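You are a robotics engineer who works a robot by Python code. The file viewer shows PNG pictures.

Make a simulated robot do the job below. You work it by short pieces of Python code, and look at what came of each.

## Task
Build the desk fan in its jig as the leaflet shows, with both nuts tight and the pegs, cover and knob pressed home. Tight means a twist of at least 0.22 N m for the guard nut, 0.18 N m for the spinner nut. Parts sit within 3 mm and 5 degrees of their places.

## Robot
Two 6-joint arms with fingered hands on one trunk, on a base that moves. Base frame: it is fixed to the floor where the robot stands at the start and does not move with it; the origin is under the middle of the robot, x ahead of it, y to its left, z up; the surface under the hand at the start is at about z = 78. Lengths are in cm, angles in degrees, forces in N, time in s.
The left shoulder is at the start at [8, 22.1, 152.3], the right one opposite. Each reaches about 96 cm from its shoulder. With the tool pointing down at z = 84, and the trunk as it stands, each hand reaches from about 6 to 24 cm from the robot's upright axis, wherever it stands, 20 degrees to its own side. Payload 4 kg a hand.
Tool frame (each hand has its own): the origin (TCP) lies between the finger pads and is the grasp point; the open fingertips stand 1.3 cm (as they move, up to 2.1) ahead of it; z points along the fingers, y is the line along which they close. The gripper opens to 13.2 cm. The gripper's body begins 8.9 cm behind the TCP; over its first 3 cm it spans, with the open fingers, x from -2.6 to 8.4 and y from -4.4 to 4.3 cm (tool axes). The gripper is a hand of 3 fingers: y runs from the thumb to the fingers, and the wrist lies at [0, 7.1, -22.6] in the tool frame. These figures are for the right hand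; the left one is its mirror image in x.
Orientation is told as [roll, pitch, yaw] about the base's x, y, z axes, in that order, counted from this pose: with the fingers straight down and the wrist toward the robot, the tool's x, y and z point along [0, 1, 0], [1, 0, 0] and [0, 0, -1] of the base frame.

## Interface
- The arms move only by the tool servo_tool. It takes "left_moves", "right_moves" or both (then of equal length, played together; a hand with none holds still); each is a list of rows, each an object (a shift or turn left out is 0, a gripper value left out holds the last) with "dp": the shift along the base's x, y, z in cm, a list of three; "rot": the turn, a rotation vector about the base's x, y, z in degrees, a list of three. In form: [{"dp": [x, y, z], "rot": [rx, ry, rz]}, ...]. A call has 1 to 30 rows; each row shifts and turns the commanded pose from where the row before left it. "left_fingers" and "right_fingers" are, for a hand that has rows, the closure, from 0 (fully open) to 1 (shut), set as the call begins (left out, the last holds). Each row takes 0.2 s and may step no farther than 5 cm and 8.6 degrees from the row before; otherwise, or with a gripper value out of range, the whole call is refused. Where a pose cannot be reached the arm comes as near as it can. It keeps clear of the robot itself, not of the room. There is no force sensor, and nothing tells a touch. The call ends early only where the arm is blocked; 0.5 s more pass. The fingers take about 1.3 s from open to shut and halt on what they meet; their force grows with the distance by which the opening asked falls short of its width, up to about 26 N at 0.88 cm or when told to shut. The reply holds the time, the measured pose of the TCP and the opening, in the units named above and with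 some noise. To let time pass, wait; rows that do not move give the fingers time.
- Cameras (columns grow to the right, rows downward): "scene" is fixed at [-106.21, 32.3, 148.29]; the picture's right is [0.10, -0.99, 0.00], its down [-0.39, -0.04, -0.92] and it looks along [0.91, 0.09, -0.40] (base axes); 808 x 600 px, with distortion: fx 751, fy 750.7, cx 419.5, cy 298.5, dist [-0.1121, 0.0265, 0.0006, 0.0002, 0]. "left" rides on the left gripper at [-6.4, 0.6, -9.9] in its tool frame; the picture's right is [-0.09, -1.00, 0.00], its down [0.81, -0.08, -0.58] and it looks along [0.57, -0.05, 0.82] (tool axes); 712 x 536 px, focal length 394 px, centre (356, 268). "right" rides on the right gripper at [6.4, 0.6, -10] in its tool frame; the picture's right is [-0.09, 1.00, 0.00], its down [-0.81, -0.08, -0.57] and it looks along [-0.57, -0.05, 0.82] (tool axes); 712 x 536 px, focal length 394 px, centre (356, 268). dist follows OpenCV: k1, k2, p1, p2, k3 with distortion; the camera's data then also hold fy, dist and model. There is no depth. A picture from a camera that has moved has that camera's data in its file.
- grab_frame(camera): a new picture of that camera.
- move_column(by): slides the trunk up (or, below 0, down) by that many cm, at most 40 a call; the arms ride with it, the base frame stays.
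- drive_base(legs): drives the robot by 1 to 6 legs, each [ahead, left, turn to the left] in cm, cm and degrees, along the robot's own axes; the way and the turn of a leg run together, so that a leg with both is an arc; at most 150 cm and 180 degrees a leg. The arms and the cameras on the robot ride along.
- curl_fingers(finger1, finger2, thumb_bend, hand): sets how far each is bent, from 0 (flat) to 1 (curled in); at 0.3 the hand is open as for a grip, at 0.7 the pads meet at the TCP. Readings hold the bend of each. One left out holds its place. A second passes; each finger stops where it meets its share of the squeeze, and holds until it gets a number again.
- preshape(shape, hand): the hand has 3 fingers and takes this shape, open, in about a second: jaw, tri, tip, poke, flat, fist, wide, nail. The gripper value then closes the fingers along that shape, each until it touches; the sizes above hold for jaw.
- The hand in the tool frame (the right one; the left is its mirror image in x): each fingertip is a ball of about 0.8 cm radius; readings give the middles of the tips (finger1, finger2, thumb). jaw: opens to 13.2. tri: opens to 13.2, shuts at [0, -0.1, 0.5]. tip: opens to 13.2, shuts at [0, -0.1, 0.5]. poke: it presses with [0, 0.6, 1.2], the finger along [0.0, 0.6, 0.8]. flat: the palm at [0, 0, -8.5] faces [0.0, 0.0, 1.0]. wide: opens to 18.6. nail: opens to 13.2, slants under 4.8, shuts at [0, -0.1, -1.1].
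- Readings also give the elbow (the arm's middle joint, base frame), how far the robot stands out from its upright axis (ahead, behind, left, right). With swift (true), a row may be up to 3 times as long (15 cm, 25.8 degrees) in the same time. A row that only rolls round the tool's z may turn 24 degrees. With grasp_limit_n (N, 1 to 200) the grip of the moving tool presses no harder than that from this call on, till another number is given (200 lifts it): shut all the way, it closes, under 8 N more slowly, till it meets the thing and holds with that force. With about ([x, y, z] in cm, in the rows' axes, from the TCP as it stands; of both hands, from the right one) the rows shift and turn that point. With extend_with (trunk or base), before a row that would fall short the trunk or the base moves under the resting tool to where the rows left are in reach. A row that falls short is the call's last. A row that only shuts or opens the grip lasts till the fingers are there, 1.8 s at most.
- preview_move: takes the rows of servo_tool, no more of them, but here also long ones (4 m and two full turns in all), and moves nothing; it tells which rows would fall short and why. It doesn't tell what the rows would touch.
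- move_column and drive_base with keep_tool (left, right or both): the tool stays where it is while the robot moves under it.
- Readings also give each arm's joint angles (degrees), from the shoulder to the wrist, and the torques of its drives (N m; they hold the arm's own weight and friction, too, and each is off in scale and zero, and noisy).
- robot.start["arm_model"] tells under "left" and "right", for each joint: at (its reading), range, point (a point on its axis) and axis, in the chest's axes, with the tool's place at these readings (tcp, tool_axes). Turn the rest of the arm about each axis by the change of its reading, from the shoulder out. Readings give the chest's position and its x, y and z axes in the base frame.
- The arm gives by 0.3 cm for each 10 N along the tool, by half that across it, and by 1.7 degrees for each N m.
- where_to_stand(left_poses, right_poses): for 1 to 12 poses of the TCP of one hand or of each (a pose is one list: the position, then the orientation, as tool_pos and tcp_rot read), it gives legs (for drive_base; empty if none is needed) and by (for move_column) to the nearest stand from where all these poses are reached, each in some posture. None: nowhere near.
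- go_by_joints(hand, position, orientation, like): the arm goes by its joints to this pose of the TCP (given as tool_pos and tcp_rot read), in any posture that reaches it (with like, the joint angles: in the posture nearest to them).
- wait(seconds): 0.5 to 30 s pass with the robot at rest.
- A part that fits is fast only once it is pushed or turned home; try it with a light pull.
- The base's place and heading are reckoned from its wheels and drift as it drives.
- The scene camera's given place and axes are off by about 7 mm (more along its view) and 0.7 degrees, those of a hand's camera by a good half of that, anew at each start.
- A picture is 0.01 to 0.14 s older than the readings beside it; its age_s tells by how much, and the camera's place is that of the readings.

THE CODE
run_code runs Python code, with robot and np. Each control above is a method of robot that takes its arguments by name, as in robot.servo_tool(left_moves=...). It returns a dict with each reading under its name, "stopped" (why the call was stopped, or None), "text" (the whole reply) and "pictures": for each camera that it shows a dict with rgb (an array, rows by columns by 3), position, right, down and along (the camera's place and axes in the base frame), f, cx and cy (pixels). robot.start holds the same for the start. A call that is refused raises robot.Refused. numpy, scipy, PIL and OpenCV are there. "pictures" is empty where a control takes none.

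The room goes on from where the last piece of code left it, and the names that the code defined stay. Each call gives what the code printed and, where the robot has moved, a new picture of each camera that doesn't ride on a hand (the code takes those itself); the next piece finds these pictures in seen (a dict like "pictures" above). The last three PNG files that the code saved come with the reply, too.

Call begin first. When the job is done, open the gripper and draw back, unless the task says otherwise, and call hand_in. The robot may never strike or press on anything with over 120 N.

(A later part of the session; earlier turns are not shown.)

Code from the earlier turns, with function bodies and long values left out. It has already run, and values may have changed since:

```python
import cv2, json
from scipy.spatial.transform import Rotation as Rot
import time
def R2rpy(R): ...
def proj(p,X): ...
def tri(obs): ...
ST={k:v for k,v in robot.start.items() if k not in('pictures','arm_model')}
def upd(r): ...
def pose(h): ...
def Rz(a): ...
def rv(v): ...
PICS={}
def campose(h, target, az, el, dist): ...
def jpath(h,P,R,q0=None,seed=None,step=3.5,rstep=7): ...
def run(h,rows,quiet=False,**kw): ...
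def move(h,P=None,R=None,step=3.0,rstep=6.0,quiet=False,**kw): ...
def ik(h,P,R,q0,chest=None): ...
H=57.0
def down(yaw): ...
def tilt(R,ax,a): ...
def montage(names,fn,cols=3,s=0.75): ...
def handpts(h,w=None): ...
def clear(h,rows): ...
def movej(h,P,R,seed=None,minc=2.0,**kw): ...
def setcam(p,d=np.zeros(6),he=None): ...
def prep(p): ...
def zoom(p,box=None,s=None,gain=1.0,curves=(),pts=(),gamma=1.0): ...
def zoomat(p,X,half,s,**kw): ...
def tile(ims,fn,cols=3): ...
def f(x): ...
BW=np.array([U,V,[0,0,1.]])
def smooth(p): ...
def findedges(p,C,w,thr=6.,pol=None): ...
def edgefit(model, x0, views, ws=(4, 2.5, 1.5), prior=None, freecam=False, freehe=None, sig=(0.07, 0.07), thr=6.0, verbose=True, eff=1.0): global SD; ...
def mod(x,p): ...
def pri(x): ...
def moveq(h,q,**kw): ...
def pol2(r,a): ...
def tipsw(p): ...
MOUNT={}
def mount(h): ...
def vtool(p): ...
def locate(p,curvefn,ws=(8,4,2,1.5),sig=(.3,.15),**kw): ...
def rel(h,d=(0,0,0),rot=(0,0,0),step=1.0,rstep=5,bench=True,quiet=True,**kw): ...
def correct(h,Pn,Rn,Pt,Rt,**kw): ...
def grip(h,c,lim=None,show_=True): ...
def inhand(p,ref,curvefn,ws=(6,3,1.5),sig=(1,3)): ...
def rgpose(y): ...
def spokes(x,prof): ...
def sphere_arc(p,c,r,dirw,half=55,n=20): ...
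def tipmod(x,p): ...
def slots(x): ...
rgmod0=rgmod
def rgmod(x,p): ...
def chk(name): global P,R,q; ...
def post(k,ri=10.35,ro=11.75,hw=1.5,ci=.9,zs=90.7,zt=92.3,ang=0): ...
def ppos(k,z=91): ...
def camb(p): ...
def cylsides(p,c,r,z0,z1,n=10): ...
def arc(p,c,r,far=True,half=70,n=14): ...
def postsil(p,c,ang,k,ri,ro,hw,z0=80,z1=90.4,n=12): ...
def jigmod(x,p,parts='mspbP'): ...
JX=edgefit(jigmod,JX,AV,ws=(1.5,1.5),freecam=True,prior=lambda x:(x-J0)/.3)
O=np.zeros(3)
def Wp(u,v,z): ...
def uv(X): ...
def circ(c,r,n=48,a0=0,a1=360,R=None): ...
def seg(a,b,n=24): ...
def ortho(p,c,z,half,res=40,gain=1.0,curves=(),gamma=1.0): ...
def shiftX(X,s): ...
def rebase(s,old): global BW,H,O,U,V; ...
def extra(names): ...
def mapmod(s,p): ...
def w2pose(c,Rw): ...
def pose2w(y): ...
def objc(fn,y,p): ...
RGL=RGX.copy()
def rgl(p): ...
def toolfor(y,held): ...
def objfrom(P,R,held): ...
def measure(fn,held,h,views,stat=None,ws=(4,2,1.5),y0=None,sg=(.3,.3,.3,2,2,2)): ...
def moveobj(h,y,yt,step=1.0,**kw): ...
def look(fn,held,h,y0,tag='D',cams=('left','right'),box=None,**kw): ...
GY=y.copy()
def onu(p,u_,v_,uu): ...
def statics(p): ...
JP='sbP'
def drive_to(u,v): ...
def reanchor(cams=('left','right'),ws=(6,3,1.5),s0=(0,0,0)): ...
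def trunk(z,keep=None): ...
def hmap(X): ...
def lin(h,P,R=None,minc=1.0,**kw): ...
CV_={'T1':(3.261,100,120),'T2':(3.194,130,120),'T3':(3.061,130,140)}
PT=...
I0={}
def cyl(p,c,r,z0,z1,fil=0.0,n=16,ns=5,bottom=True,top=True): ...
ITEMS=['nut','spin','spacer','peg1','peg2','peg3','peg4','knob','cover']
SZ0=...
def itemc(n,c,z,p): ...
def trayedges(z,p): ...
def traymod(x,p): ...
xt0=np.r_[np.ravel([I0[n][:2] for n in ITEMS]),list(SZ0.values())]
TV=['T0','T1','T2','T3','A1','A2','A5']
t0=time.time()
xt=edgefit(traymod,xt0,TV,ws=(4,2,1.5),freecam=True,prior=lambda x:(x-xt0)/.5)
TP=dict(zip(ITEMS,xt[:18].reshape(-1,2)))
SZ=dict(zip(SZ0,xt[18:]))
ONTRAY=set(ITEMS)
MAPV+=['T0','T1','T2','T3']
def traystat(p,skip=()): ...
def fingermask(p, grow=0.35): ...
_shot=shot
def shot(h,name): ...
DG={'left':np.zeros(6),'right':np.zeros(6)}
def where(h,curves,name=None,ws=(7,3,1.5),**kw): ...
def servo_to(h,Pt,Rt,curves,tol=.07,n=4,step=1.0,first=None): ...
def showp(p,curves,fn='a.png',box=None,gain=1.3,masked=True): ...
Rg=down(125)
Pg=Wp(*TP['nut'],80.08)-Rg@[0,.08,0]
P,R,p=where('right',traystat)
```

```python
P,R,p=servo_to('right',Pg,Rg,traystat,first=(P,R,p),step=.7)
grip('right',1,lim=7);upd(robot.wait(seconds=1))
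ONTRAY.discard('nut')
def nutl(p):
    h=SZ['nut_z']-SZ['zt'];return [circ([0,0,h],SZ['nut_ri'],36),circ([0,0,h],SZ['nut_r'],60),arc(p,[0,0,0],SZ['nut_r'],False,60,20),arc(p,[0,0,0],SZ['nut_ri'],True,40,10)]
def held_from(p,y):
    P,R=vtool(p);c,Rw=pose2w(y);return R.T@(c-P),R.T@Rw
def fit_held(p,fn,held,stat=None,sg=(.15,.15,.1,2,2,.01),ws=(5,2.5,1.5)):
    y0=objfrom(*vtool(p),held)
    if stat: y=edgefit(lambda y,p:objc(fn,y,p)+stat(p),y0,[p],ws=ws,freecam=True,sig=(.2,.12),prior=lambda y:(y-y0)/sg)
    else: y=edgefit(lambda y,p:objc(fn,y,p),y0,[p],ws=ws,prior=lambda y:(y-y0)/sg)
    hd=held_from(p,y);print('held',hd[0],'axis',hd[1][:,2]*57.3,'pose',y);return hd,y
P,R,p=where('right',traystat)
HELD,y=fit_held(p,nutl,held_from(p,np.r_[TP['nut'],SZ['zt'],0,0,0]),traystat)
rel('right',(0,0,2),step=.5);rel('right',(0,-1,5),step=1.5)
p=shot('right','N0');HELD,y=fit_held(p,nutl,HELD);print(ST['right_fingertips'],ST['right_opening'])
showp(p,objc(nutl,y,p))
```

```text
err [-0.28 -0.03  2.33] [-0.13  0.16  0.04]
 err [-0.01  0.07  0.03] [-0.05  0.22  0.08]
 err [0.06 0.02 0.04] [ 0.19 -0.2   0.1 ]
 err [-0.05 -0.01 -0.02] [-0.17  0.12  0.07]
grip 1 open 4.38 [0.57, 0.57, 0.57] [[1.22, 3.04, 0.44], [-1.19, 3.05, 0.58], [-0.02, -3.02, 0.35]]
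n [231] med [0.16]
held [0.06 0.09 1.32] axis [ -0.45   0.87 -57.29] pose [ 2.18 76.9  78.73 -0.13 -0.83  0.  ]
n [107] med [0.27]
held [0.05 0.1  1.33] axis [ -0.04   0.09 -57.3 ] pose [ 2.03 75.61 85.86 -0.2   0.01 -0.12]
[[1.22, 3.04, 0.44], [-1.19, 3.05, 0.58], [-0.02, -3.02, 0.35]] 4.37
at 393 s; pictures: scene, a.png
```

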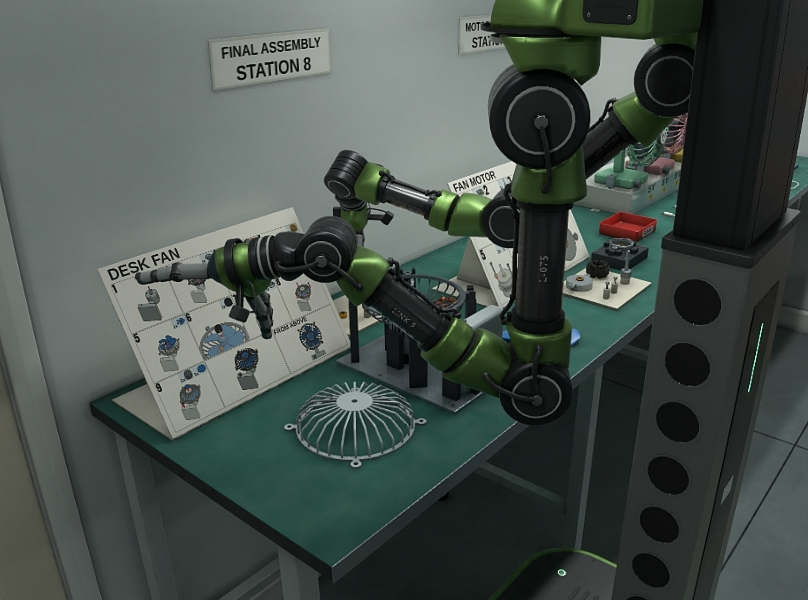

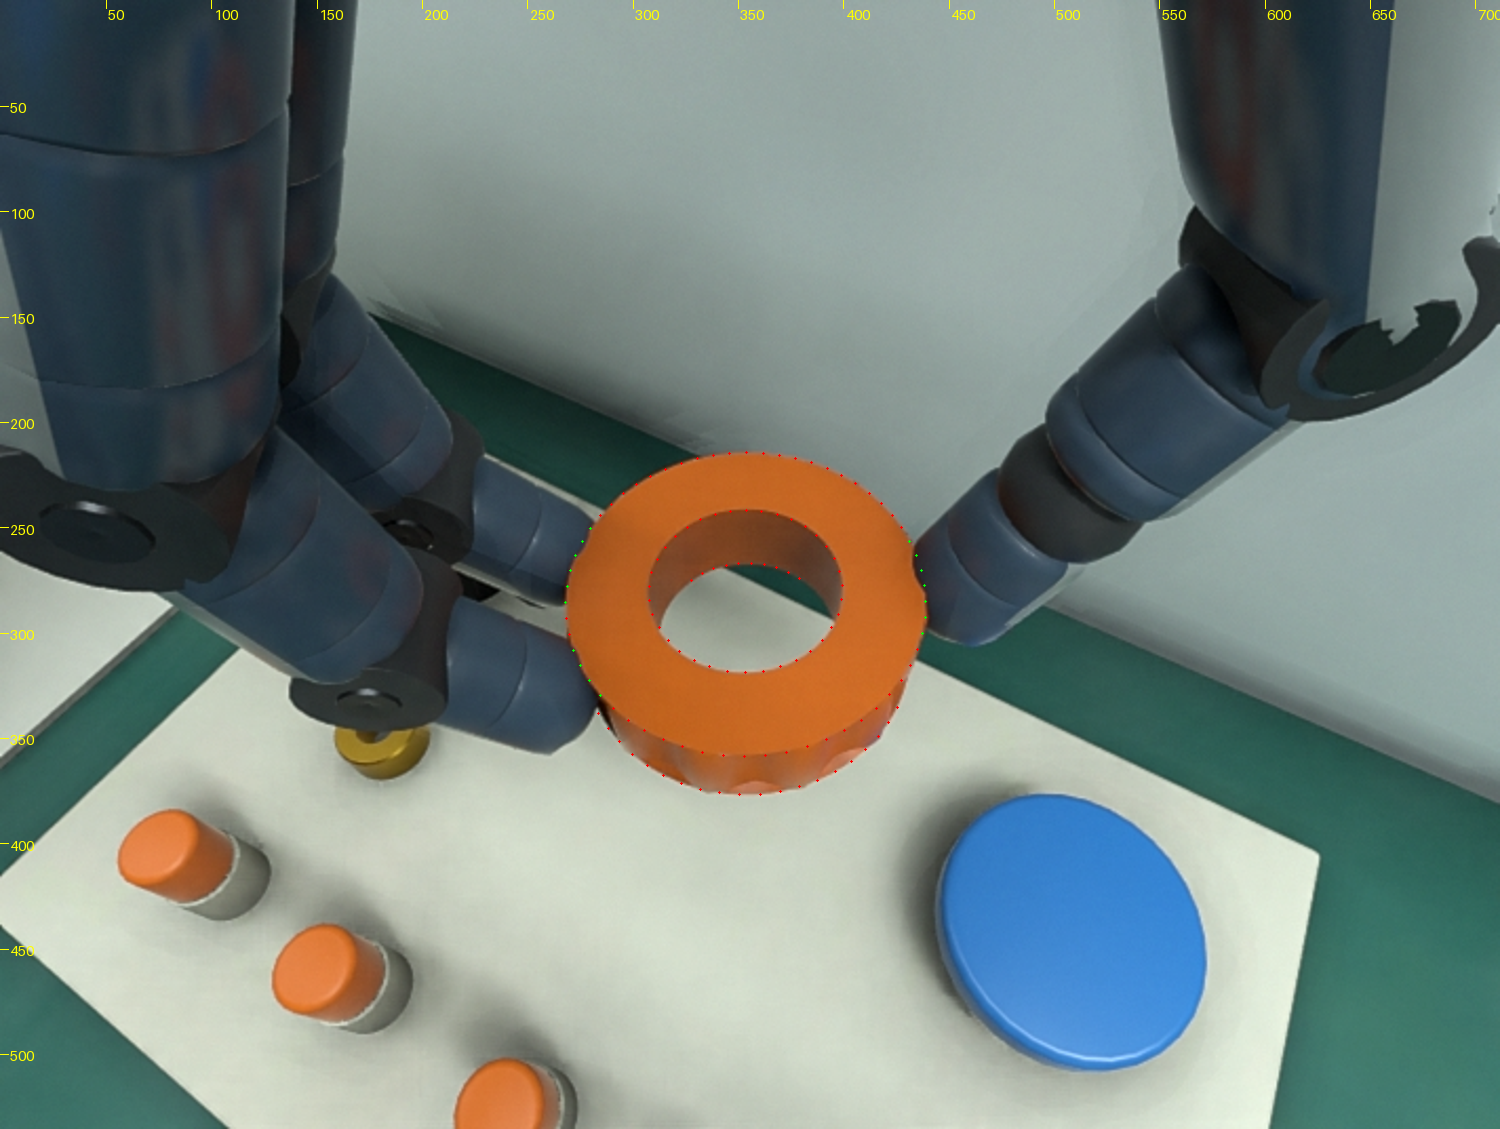

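```python
STAT=['bladehub','bladehole','lugA']
rel('right',(0,-4,3),step=1.5);trunk(158)
for yaw in range(50,220,15):
    q_,e=ik('right',Wp(JX[0],JX[1],90.3),down(yaw),[-40,0,0,100,-30,-90,-100]);print(yaw,q_,round(e,2))
def obs_left(be=25,el=38,d=30,z=91,c=None):
    c=JX[:2] if c is None else c
    P_,R_=campose('left',Wp(c[0],c[1],z),be+H-90,el,d);rows,L,q1=jpath('left',P_,R_);print('left obs',uv(P_),q1,clear('left',rows));return P_,R_,rows
P_,R_,rows=obs_left(22,36,31);print(robot.preview_move(left_moves=rows[:30])['text'][:300],len(rows))
```

```text
chest [0.54, 8.49, 157.53] L [-50.66  55.93 127.66] R [  2.12  71.91 116.14] []
50 [ -39.25   23.58    0.     52.14   -7.3  -115.    -10.99] 0.34
65 [ -41.29   21.97    0.     55.14  -16.12 -113.91  -24.84] 0.0
80 [ -43.14   20.08    0.     58.01  -24.03 -110.41  -38.24] 0.0
95 [ -44.73   17.61    0.     61.66  -30.63 -105.4   -51.08] 0.0
110 [-45.97  14.74   0.    65.75 -35.67 -98.99 -63.37] 0.0
125 [-46.74  11.65   0.    69.99 -38.96 -91.36 -75.29] 0.0
140 [-46.94   8.52   0.    74.09 -40.37 -82.72 -87.2 ] 0.0
155 [-46.49   5.53   0.    77.83 -39.66 -73.39 -99.68] 0.0
170 [ -45.33    2.86    0.     81.02  -36.35  -63.87 -113.61] 0.0
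185 [ -43.48    0.72    0.     83.48  -29.62  -54.95 -130.15] 0.0
200 [ -41.04   -0.74    0.     85.1   -18.56  -47.93 -150.52] 0.0
215 [ -39.21   -1.39    0.     85.72   -5.72  -44.53 -172.  ] 0.62
left obs [-24.34  43.73 101.92] [   5.7   -29.25    0.    125.69    8.54  -51.92 -165.06] (np.float64(23.5), array([-22.76,  33.57, 102.33]))
every row is in reach
left fingertips at the last pose, as now bent (base frame): [[0.2, 40.1, 102.5], [2.4, 39.4, 103.3], [7.1, 59.2, 103.8]] 12
at 398 s; pictures: scene
```

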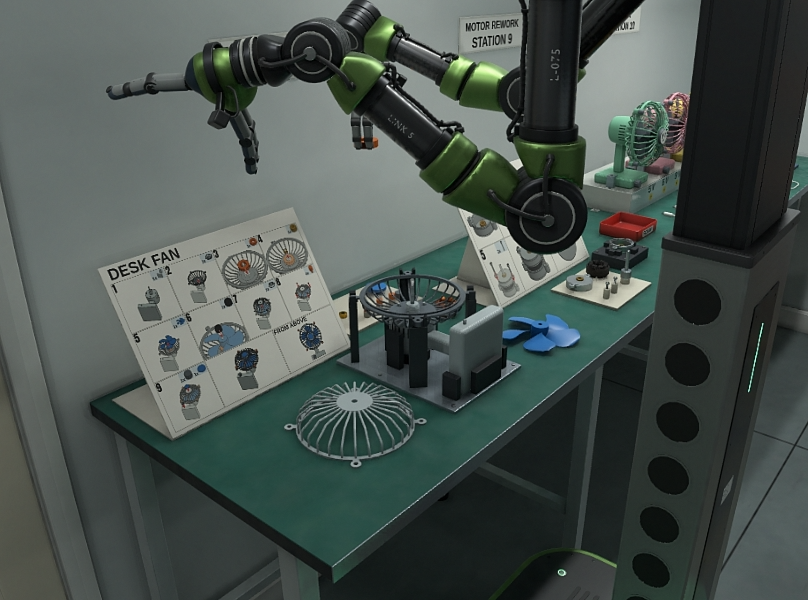

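```python
P_,R_,rows=obs_left(24,36,34);run('left',rows)
def toolsym(c,yaw,held):
    R=down(yaw);a=R@held[1][:,2];w=np.cross(a,[0,0,1.]);R=Rot.from_rotvec(w).as_matrix()@R
    return Wp(*c)-R@held[0],R
AX=JX[:2].copy()
Pt,Rt=toolsym([*AX,97],195,HELD)
lin('right',Pt+[0,0,6],Rt);lin('right',Pt,Rt,minc=-1)
def looks(fn,held,h,c,tag='D',cams=('left','right'),stat=None,sg=(.25,.25,.25,1,1,.01),ws=(5,2.5,1.5),tie=True):
    # measure a round part held by hand h, expected at bench point c
    stat=stat or statics;vs=[]
    for cam in cams:
        p=shot(cam,tag+cam);p['d']=DG[cam].copy();setcam(p,p['d']);vs.append(p)
        locate(p,stat,ws=(6,3,1.5),verbose=False);DG[cam]=np.r_[p['d'][:3]*.7,0,0,0]
    ph=PICS[tag+h] if h in cams else None
    y0=objfrom(*(vtool(ph) if ph else pose(h)),held)
    y=edgefit(lambda y,p:objc(fn,y,p)+stat(p),y0,vs,ws=ws,freecam=True,prior=lambda y:(y-y0)/sg,sig=(.2,.12),verbose=False)
    ax=rv(y[3:])[:,2]*57.3
    print('part',y[:3],'off',y[:3]-np.array(c),'lean',ax[:2],'| by hand',y0[:3]-np.array(c),'sd',SD[:3])
    return y,vs
def movesym(h,y,c,step=.5,level=True,**kw):
    a=rv(y[3:])[:,2];w=np.cross(a,[0,0,1.]) if level else np.zeros(3)
    yt=np.r_[c,(Rot.from_rotvec(w)*Rot.from_rotvec(y[3:],degrees=True)).as_rotvec(degrees=True)]
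    return moveobj(h,y,yt,step=step,**kw)
def show2(fn,y,vs,c,fnm='a.png',half=(60,130),stat=True):
    ims=[]
    for p in vs:
        hf=half[0] if np.linalg.norm(p['position']-Wp(*c))>19 else half[1]
        ims.append(zoomat(p,Wp(*c),hf,390/hf,gain=1.4,curves=([np.concatenate(objc(fn,y,p))] if fn else [])+([np.concatenate(jigmod(JX,p,'s'))] if stat else [])))
    tile(ims,fnm,2)
DG['right'][:]=0
y,vs=looks(nutl,HELD,'right',[*AX,97]);show2(nutl,y,vs,[*AX,94])
```

```text
left obs [-26.35  42.23 103.69] [  11.55  -31.51    0.    129.85   11.6   -54.47 -169.34] (np.float64(25.3), array([-24.41,  32.13, 104.09]))
left [2.01, 49.32, 103.82] [18.9, 2.3, -104.6] open 18.39 q [11.3, -32.2, 0.0, 130.5, 11.4, -53.8, -169.0] t 401.3
part [-9.72 49.38 96.93] off [-0.04 -0.24 -0.07] lean [-0.23 -0.67] | by hand [-0.01 -0.27 -0.09] sd [0.01 0.01 0.  ]
at 406 s; pictures: scene, a.png
```

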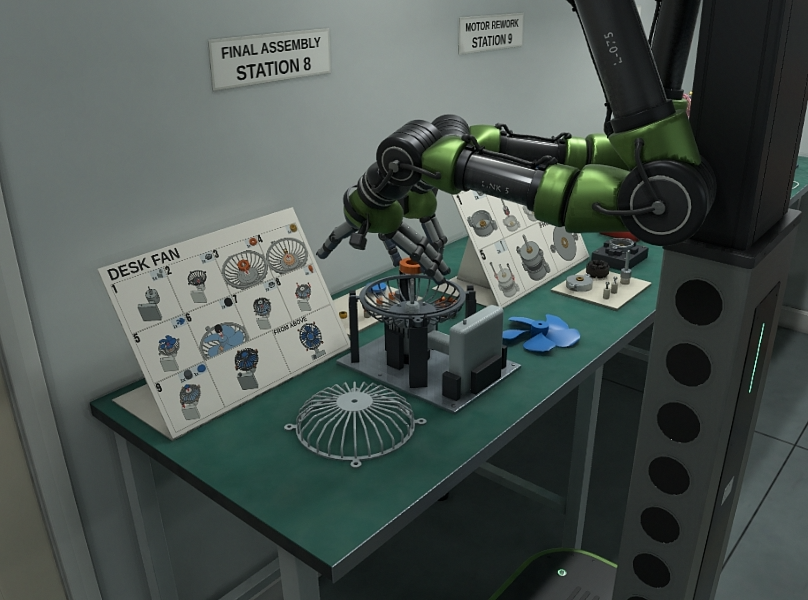

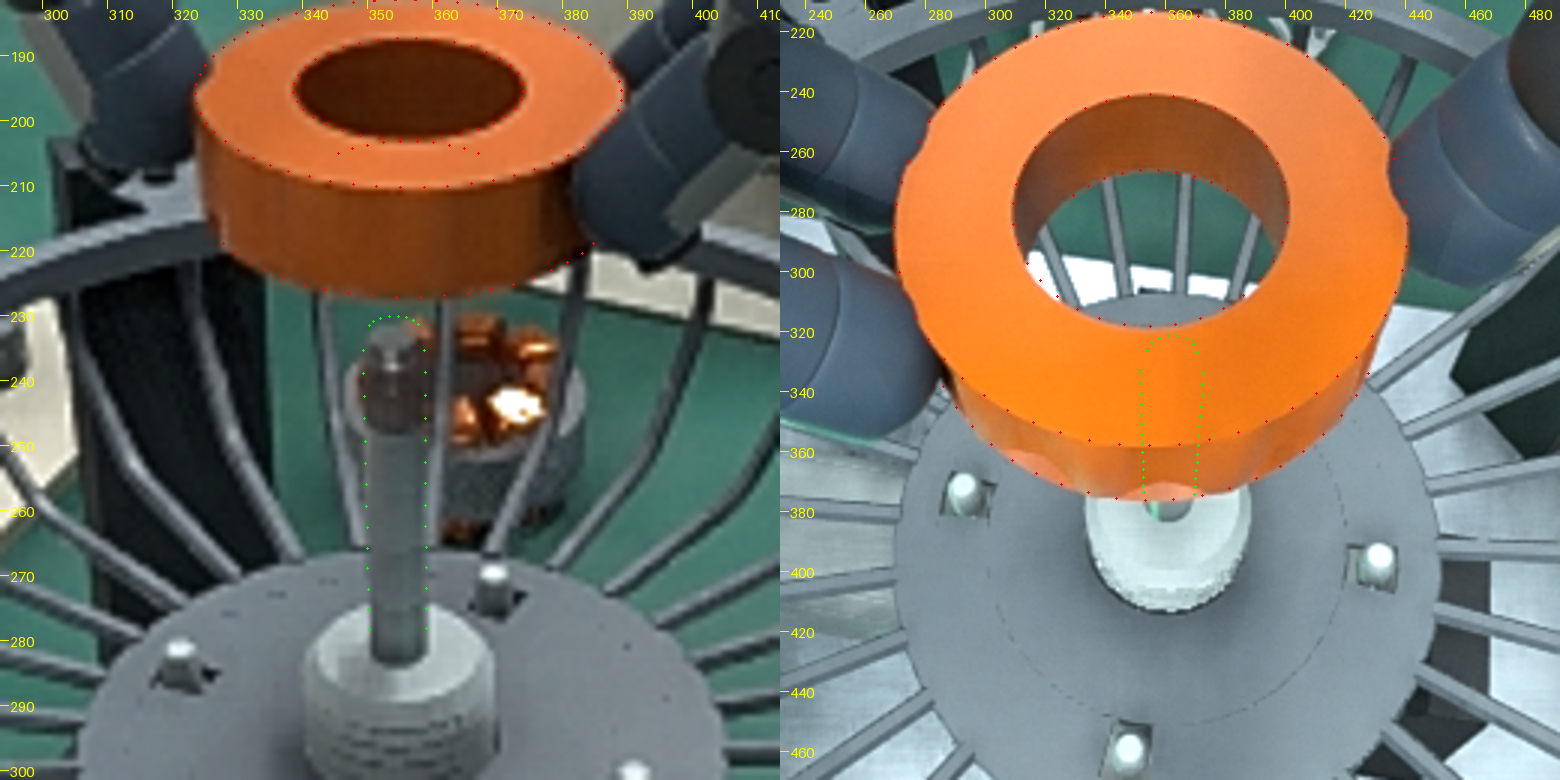

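```python
def bossm(x,p): return [arc(p,[*AX,x[0]],.38,False,60,10),arc(p,[*AX,x[0]],x[1],True,80,20)]
print('boss top',edgefit(bossm,[89.85,1.05],['A1','A2','A4','A6','A7','C0','C1','Dleft'],ws=(2,1.5),thr=3))
movesym('right',y,[*AX,90.3],step=1)
y,vs=looks(nutl,HELD,'right',[*AX,90.3])
if np.abs(y[:2]-AX).max()>.05:
    movesym('right',y,[*AX,90.1]);y,vs=looks(nutl,HELD,'right',[*AX,90.1])
show2(nutl,y,vs,[*AX,91])
```

```text
n [25, 30, 30, 25, 27, 27, 28, 27] med [0.09 0.2  0.1  0.14 0.28 0.17 0.09 0.7 ]
boss top [90.03  1.1 ]
part [-9.56 49.81 90.36] off [0.12 0.2  0.06] lean [0.45 0.11] | by hand [0.14 0.14 0.04] sd [0. 0. 0.]
part [-9.74 49.62 90.1 ] off [-0.07  0.01  0.  ] lean [-0.33  0.27] | by hand [-0.05 -0.05 -0.03] sd [0. 0. 0.]
at 411 s; pictures: scene, a.png
```

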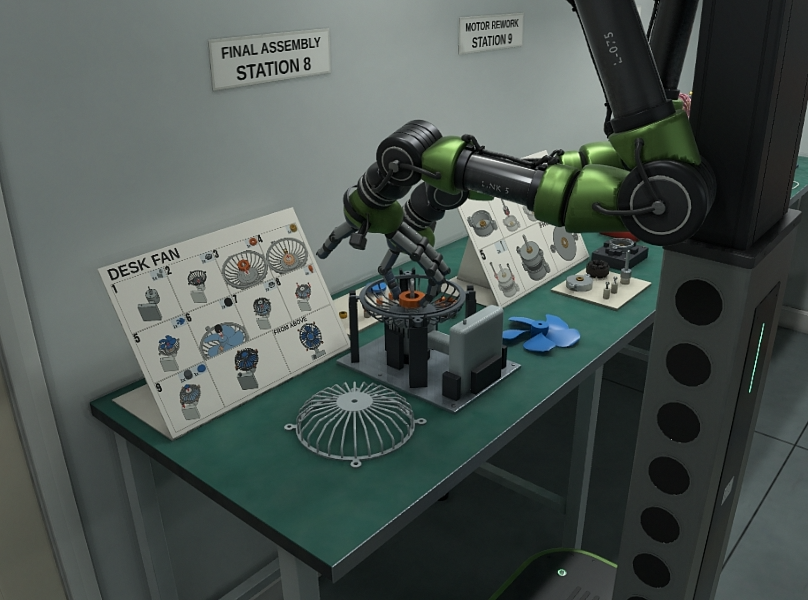

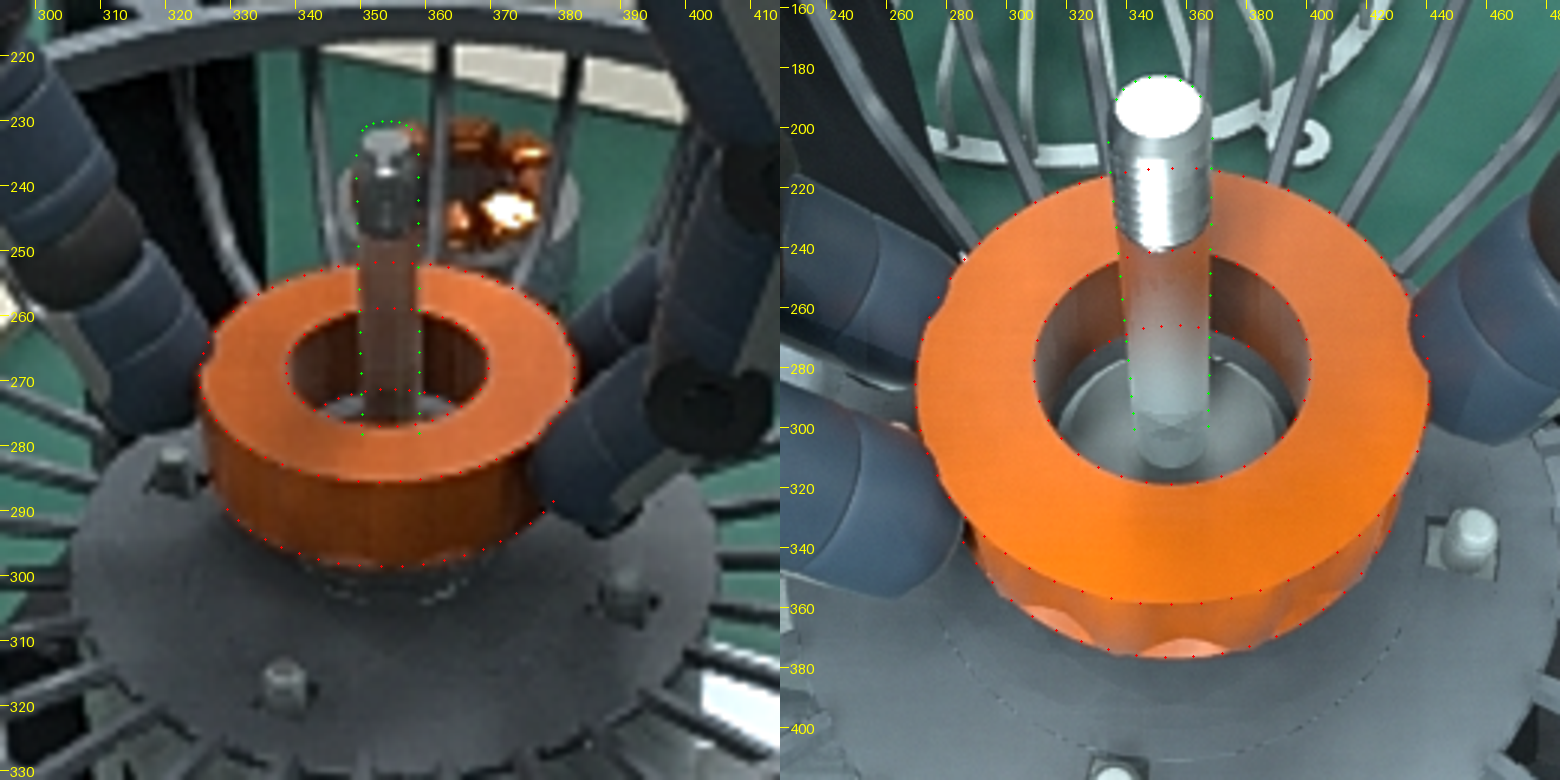

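```python
zt=90.1
for i in range(6):
    zt-=.25
    movesym('right',y,[*AX,zt],step=.15,level=False)
    y,vs=looks(nutl,HELD,'right',[*AX,zt])
    print('   torques',ST['right_joint torques'],'held z',held_from(PICS['Dright'],y)[0])
    if y[2]-zt>.13 or np.abs(y[:2]-AX).max()>.15: break
show2(nutl,y,vs,[*AX,90.5])
```

```text
part [-9.68 49.6  89.79] off [-0.   -0.02 -0.06] lean [0.1  0.41] | by hand [ 0.04 -0.07 -0.1 ] sd [0. 0. 0.]
   torques [1.31, 10.52, 0.57, 9.06, -0.49, 0.05, -0.35] held z [0.03 0.04 1.29]
part [-9.74 49.58 89.75] off [-0.07 -0.03  0.15] lean [-0.85  0.1 ] | by hand [0.04 0.16 0.29] sd [0.01 0.01 0.01]
   torques [0.89, 9.41, 0.45, 8.26, -0.36, 0.06, -0.21] held z [-0.01  0.04  1.42]
at 414 s; pictures: scene, a.png
```

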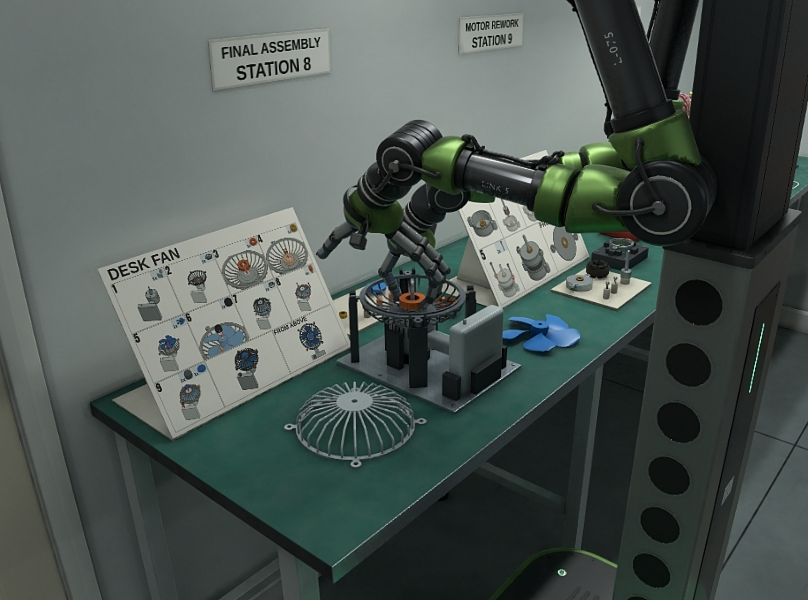

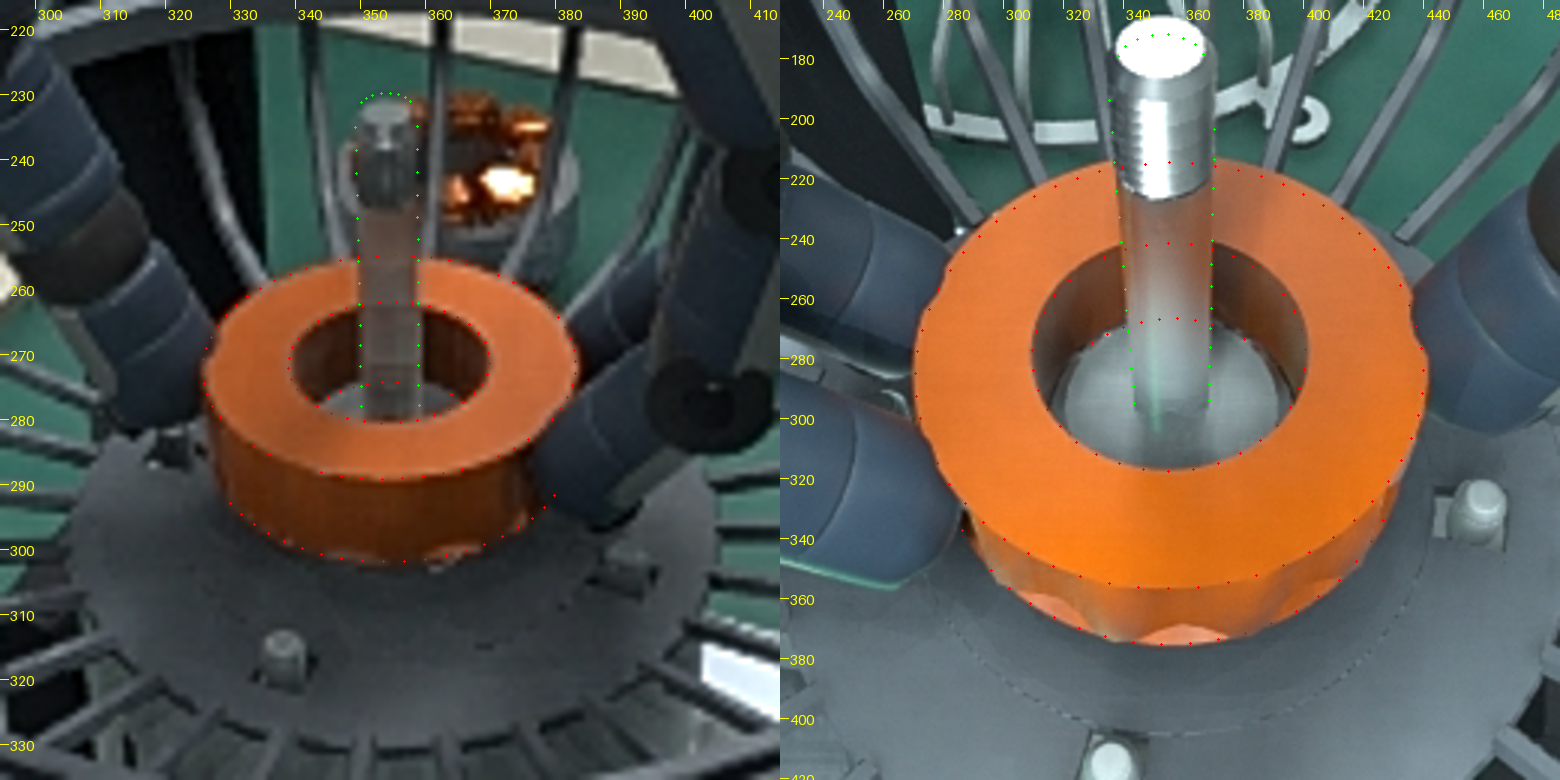

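```python
def rgl2(p):
    L=rgmod0(RGL,p);return L[1:]+slots(RGL)
def statics(p):
    far=p['position'][2]>107 or np.linalg.norm(camb(p)[:2]-AX)>14
    return jigmod(JX,p,JP if far else JPN)+extra(STAT)+objc(rgl2,GY,p)
JPN='s'
def yawof(h): return (R2rpy(pose(h)[1])[2]-H)%360
def twist(h,deg,dz=0,off=(0,0,0),rstep=5,dxy=(0,0)):
    n=int(np.ceil(abs(deg)/rstep));R=pose(h)[1];a=R@np.array(off,float);a[2]=0
    d=(np.array([dxy[0],dxy[1],dz])@BW/n).tolist()
    return run(h,[dict(dp=d,rot=[0,0,deg/n]) for _ in range(n)],True,about=a.tolist())
for i in range(3):
    twist('right',-40,-.025,off=HELD[0])
    y,vs=looks(nutl,HELD,'right',[*AX,89.75])
    print('   yaw',yawof('right'),'torques',ST['right_joint torques'],'held',held_from(PICS['Dright'],y)[0],ST['right_opening'])
show2(nutl,y,vs,[*AX,90.5])
```

```text
part [-9.69 49.63 89.66] off [-0.01  0.01 -0.09] lean [-0.49  0.16] | by hand [-0.01  0.02 -0.18] sd [0.01 0.   0.01]
   yaw 155.00618879825254 torques [1.7, 11.72, 0.34, 8.21, -0.81, -0.2, -0.27] held [0.04 0.11 1.23] 4.49
part [-9.68 49.64 89.64] off [-0.    0.02 -0.11] lean [-0.33  0.64] | by hand [-0.04  0.05 -0.19] sd [0.   0.01 0.01]
   yaw 115.1061887982525 torques [0.9, 14.03, 0.44, 8.4, -0.3, 0.0, -0.03] held [0.09 0.08 1.24] 4.43
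part [-9.67 49.6  89.59] off [ 0.   -0.02 -0.16] lean [-0.36 -0.17] | by hand [ 0.01  0.11 -0.2 ] sd [0.01 0.01 0.01]
   yaw 75.00618879825254 torques [1.93, 16.67, 0.59, 7.98, -0.77, -0.16, 0.19] held [0.09 0.07 1.27] 4.39
at 424 s; pictures: scene, a.png
```

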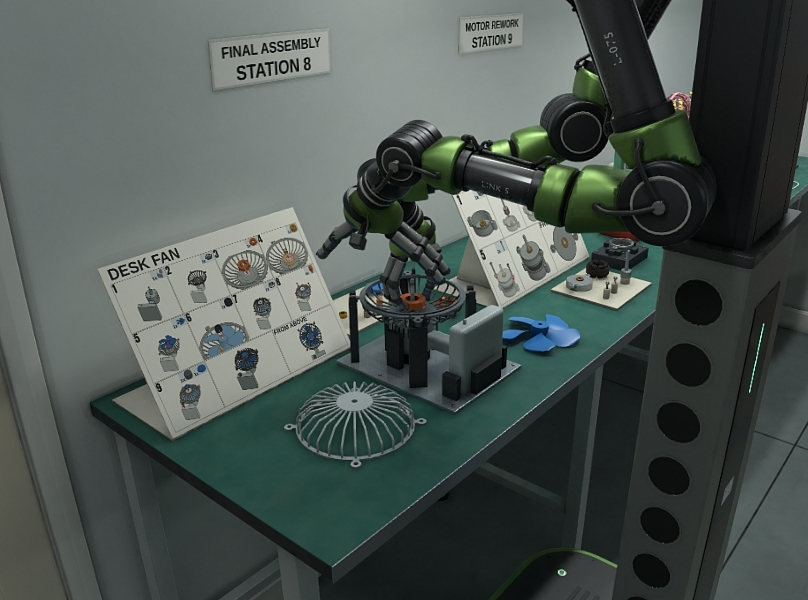

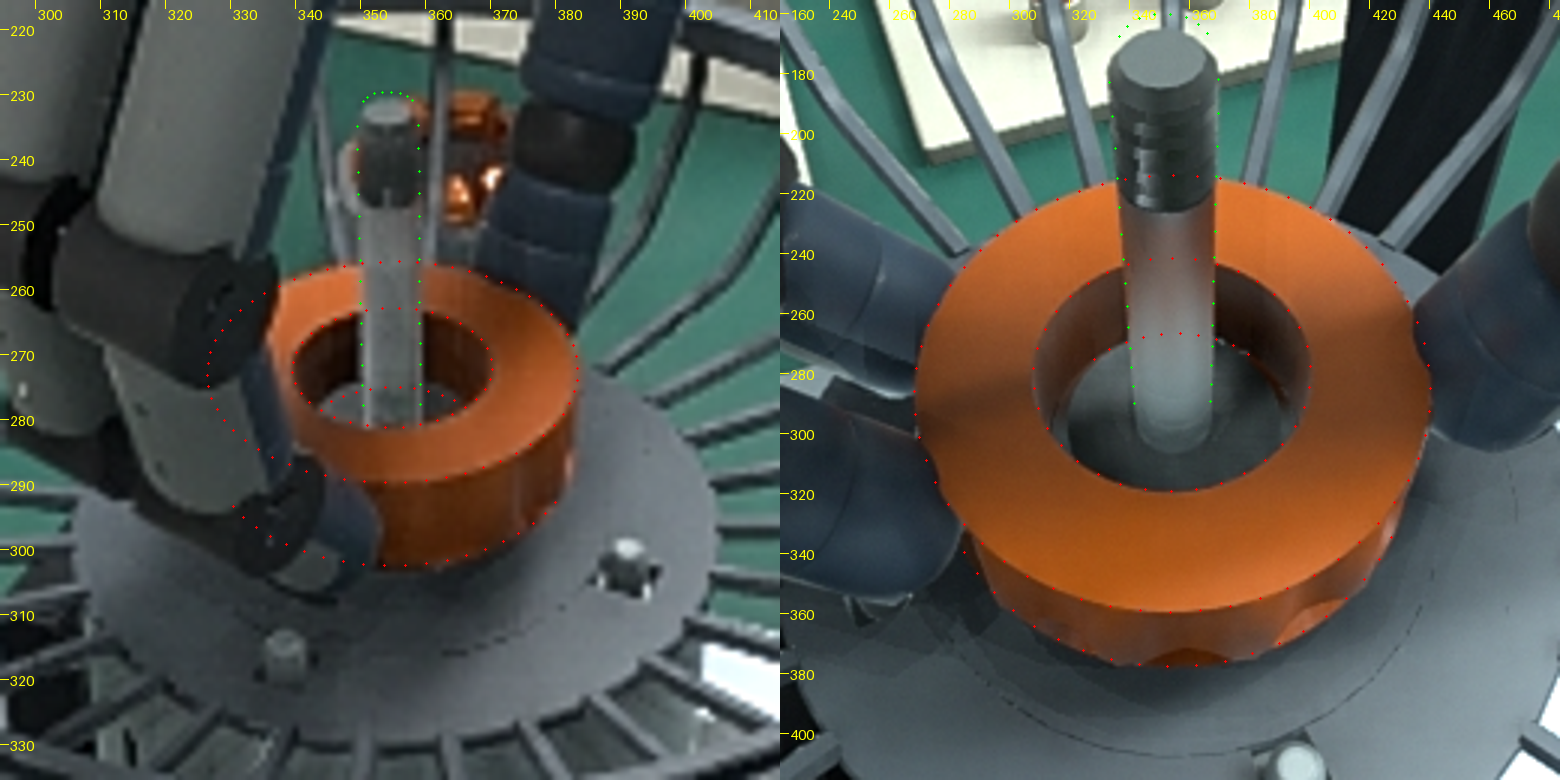

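```python
def nutfree(zexp,cams=('left','right')):
    vs=[]
    for cam in cams:
        p=shot(cam,'D'+cam);p['d']=DG[cam].copy();setcam(p,p['d']);vs.append(p)
        locate(p,statics,ws=(6,3,1.5),verbose=False);DG[cam]=np.r_[p['d'][:3]*.7,0,0,0]
    y0=np.r_[AX,zexp,0,0,0];sg=np.array([.03,.03,.1,.3,.3,.01])
    y=edgefit(lambda y,p:objc(nutl,y,p)+statics(p),y0,vs,ws=(4,2,1.5),freecam=True,prior=lambda y:(y-y0)/sg,sig=(.2,.12),verbose=False)
    return y,vs
OFF=np.array([0,.09,0])
def regrip(zn,yaw=195,zmin=90.25,cams=('left','right')):
    grip('right',1-6.2/13.2,show_=False)
    twist('right',yaw-yawof('right'),0,off=OFF,rstep=8)
    y,vs=nutfree(zn,cams);P,R=vtool(PICS['Dright'])
    Rt=down(yaw);Pt=Wp(*AX,max(y[2]+1.42,zmin))-Rt@OFF
    print('nut',y[:3],'hand err',(P-Pt)@BW.T)
    correct('right',P,R,Pt,Rt)
    return y,vs
zn=89.59;NZ=[]
for i in range(4):
    y,vs=regrip(zn);zn=y[2];NZ.append(zn)
    grip('right',1,lim=7,show_=False);upd(robot.wait(seconds=.5));o1=ST['right_opening']
    twist('right',-120,-.1,off=OFF);print('  open',o1,ST['right_opening'],ST['right_joint torques']);zn-=.1
y,vs=nutfree(zn);print(y);show2(nutl,y,vs,[*AX,90.5])
```

```text
nut [-9.69 49.61 89.59] hand err [ 0.06 -0.08 -0.25]
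  open 4.33 4.32 [1.16, 19.98, 0.44, 9.19, -0.45, -0.07, 0.21]
nut [-9.7  49.61 89.5 ] hand err [0.01 0.07 0.19]
  open 4.35 4.31 [2.16, 21.08, 0.47, 9.84, -1.0, -0.22, 0.36]
nut [-9.72 49.6  89.41] hand err [-0.08 -0.    0.13]
  open 4.33 4.28 [2.64, 19.78, 0.51, 9.51, -1.18, -0.61, 0.34]
nut [-9.71 49.6  89.31] hand err [-0.    0.03  0.02]
  open 4.25 4.17 [2.35, 19.87, 0.47, 9.29, -1.15, -0.6, 0.32]
[-9.66 49.63 89.18  0.16 -0.33  0.  ]
at 482 s; pictures: scene, a.png
```

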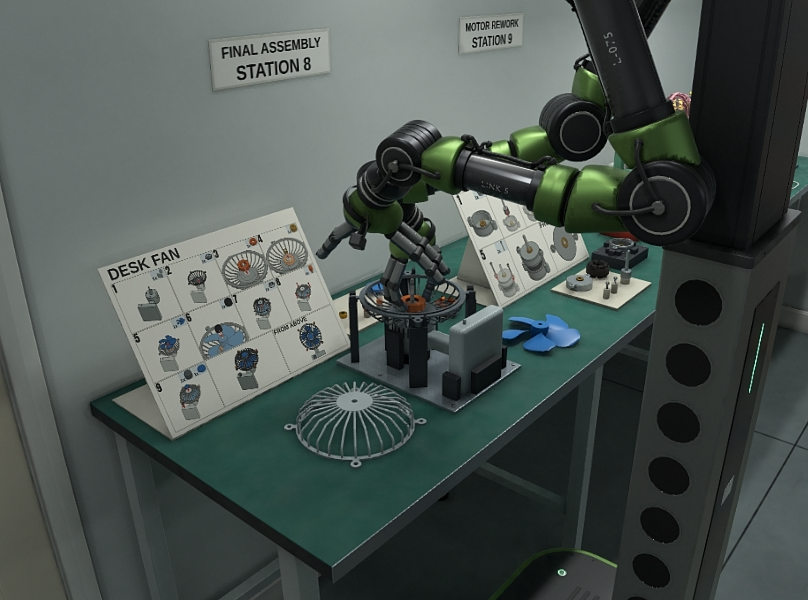

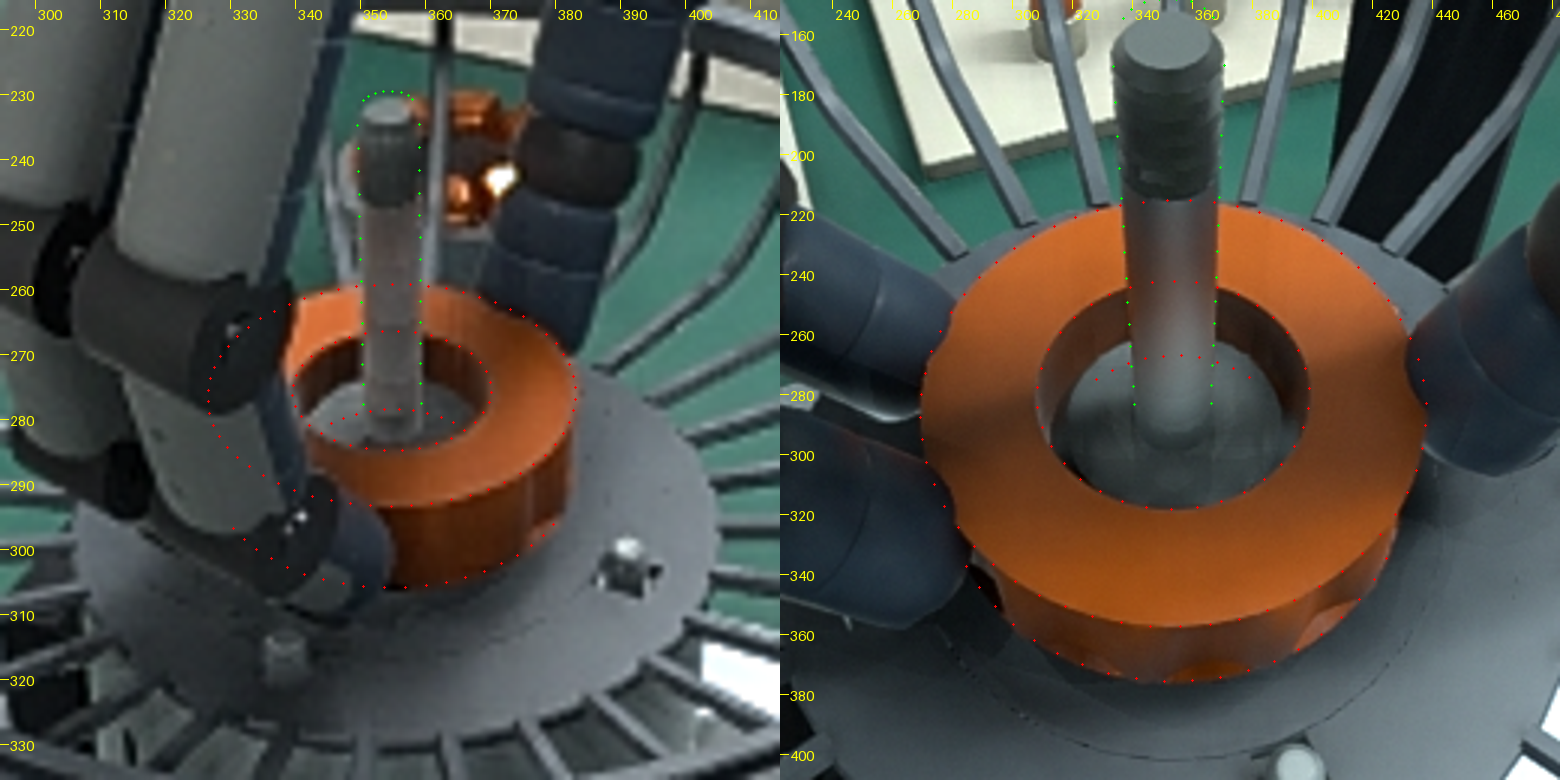

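```python
print('hand at end of stroke',uv(vtool(PICS['Dright'])[0]),uv(pose('right')[0]),'nut',y[2],ST['right_fingertips'])
def pinm(x,p): return [circ([*(AX+pol2(3.44,JX[2]+90*k)[:2]),x[0]],x[1],12) for k in range(4)]
print('pin top',edgefit(pinm,[88.85,.17],['Dright','Dleft','Zright','Zleft','A1','A4'],ws=(2,1.5)))
zn=y[2]
for i in range(3):
    grip('right',1-6.2/13.2,show_=False)
    twist('right',195-yawof('right'),0,off=OFF,rstep=8)
    y,vs=nutfree(zn);zn=y[2];P,R=vtool(PICS['Dright']);Rt=down(195);Pt=Wp(*AX,max(zn+1.3,90.3))-Rt@OFF
    correct('right',P,R,Pt,Rt)
    grip('right',1,lim=6,show_=False);P0_,_,_=where('right',statics);o1=ST['right_opening']
    twist('right',-120,-.1 if zn>88.95 else 0,off=OFF);P1_,_,_=where('right',statics)
    print('nut',zn,'hand',uv(P0_),uv(P1_),'open',o1,ST['right_opening'],ST['right_joint torques']);zn-=.1
y,vs=nutfree(zn);print(y);show2(nutl,y,vs,[*AX,90.5])
```

```text
hand at end of stroke [-9.58 49.58 90.63] [-9.78 49.69 90.91] nut 89.17523748573306 [[1.14, 2.89, 0.5], [-1.16, 3.0, 0.56], [0.0, -3.03, 0.37]]
n [12, 30, 48, 48, 48, 38] med [0.23 0.41 0.27 0.21 0.36 0.43]
pin top [88.93  0.18]
nut 89.20277003742983 hand [-9.72 49.79 90.69] [-9.6  49.67 90.39] open 4.39 4.38 [1.96, 19.25, 0.32, 9.3, -0.98, -0.07, 0.31]
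nut 89.09016428392144 hand [-9.69 49.68 90.35] [-9.56 49.61 90.3 ] open 4.26 4.24 [2.02, 17.97, 0.7, 8.81, -1.12, -0.46, 0.27]
nut 88.97836912327894 hand [-9.77 49.64 90.33] [-9.64 49.68 90.33] open 4.29 4.29 [2.18, 18.29, 0.46, 9.1, -0.98, -0.33, 0.24]
[-9.66 49.64 88.88  0.07 -0.18 -0.  ]
at 526 s; pictures: scene, a.png
```

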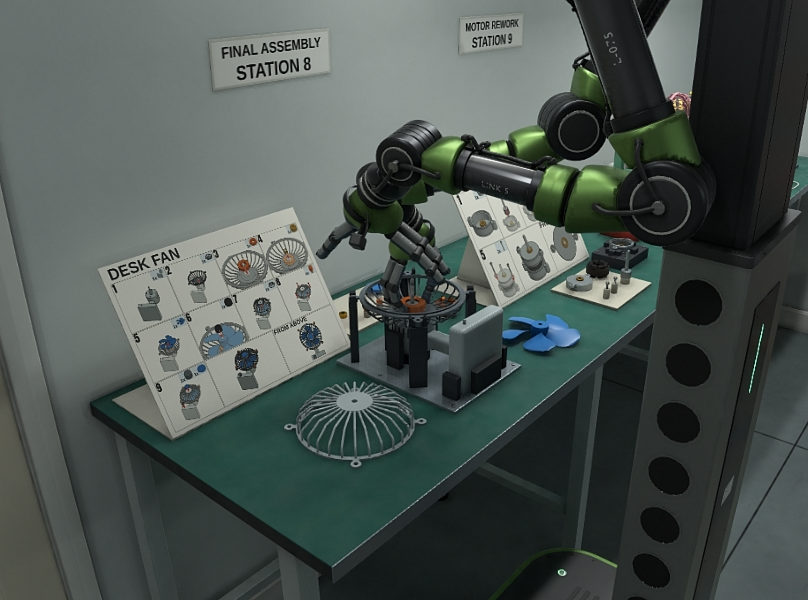

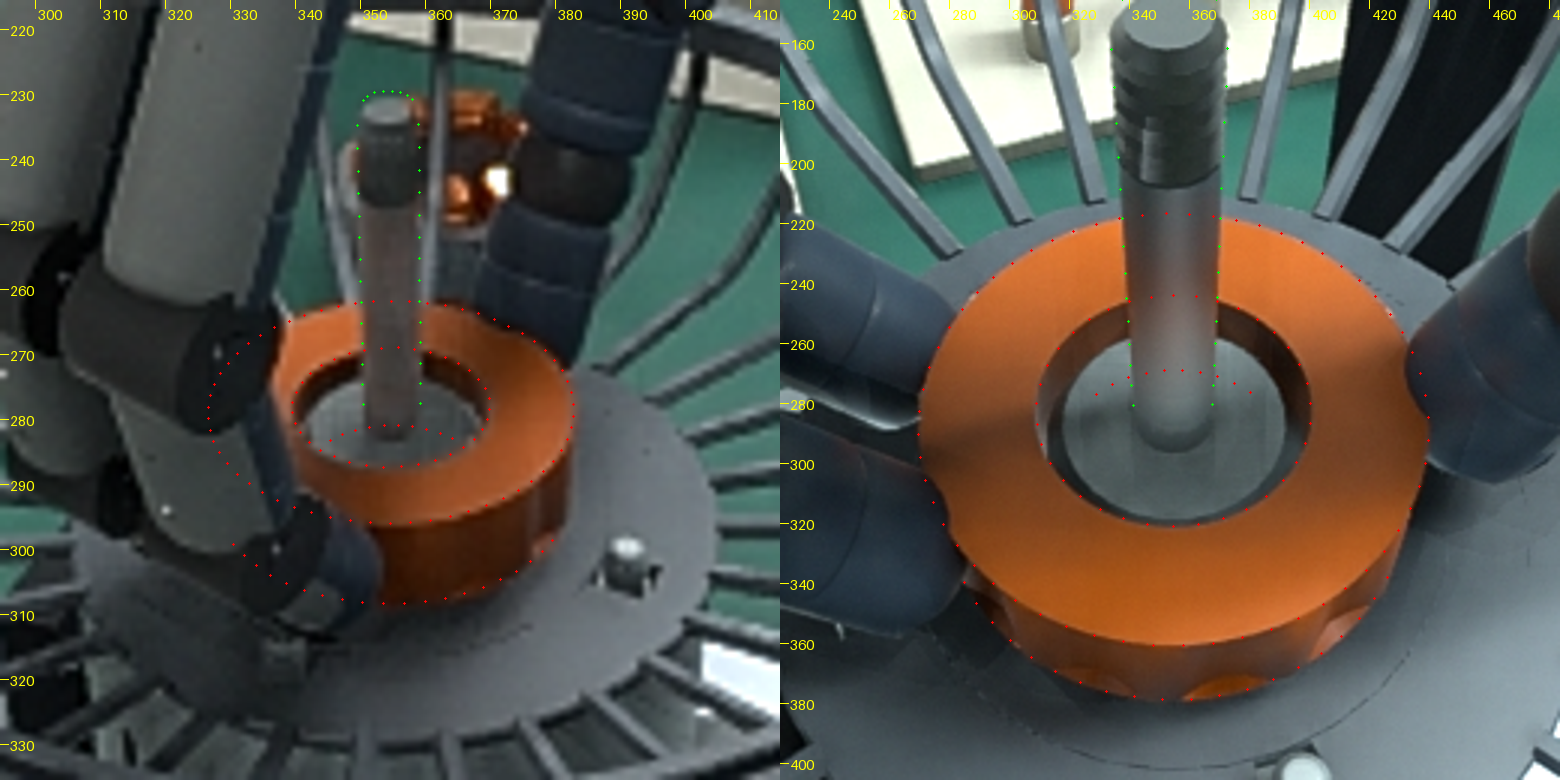

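```python
zn=y[2]
for i in range(3):
    grip('right',1-6.2/13.2,show_=False)
    twist('right',195-yawof('right'),0,off=OFF,rstep=8)
    y,vs=nutfree(zn);zn=y[2];P,R=vtool(PICS['Dright']);Rt=down(195);Pt=Wp(*AX,90.34)-Rt@OFF
    correct('right',P,R,Pt,Rt)
    grip('right',1,lim=5,show_=False);P0_,_,_=where('right',statics);o1=ST['right_opening']
    twist('right',-120,0,off=OFF);P1_,_,_=where('right',statics)
    print('nut',zn,'hand',uv(P0_),uv(P1_),'open',o1,ST['right_opening'],ST['right_joint torques']);zn-=.1
    if ST['right_opening']<3.8: break
y,vs=nutfree(zn);print(y);show2(nutl,y,vs,[*AX,90.5])
```

```text
nut 88.89031613080076 hand [-9.72 49.7  90.31] [-9.59 49.56 90.31] open 4.22 4.22 [2.9, 18.86, 0.32, 9.02, -1.54, -0.16, 0.5]
nut 88.79827129192574 hand [-9.73 49.66 90.25] [-9.57 49.73 90.27] open 4.34 4.32 [0.63, 18.37, 0.69, 9.21, -0.45, -0.25, 0.05]
nut 88.69144627956328 hand [-9.77 49.67 90.27] [-9.58 49.64 90.31] open 4.59 4.41 [1.88, 19.28, 0.6, 9.51, -1.02, -0.01, 0.35]
[-9.67 49.62 88.59  0.13 -0.25  0.  ]
at 570 s; pictures: scene, a.png
```

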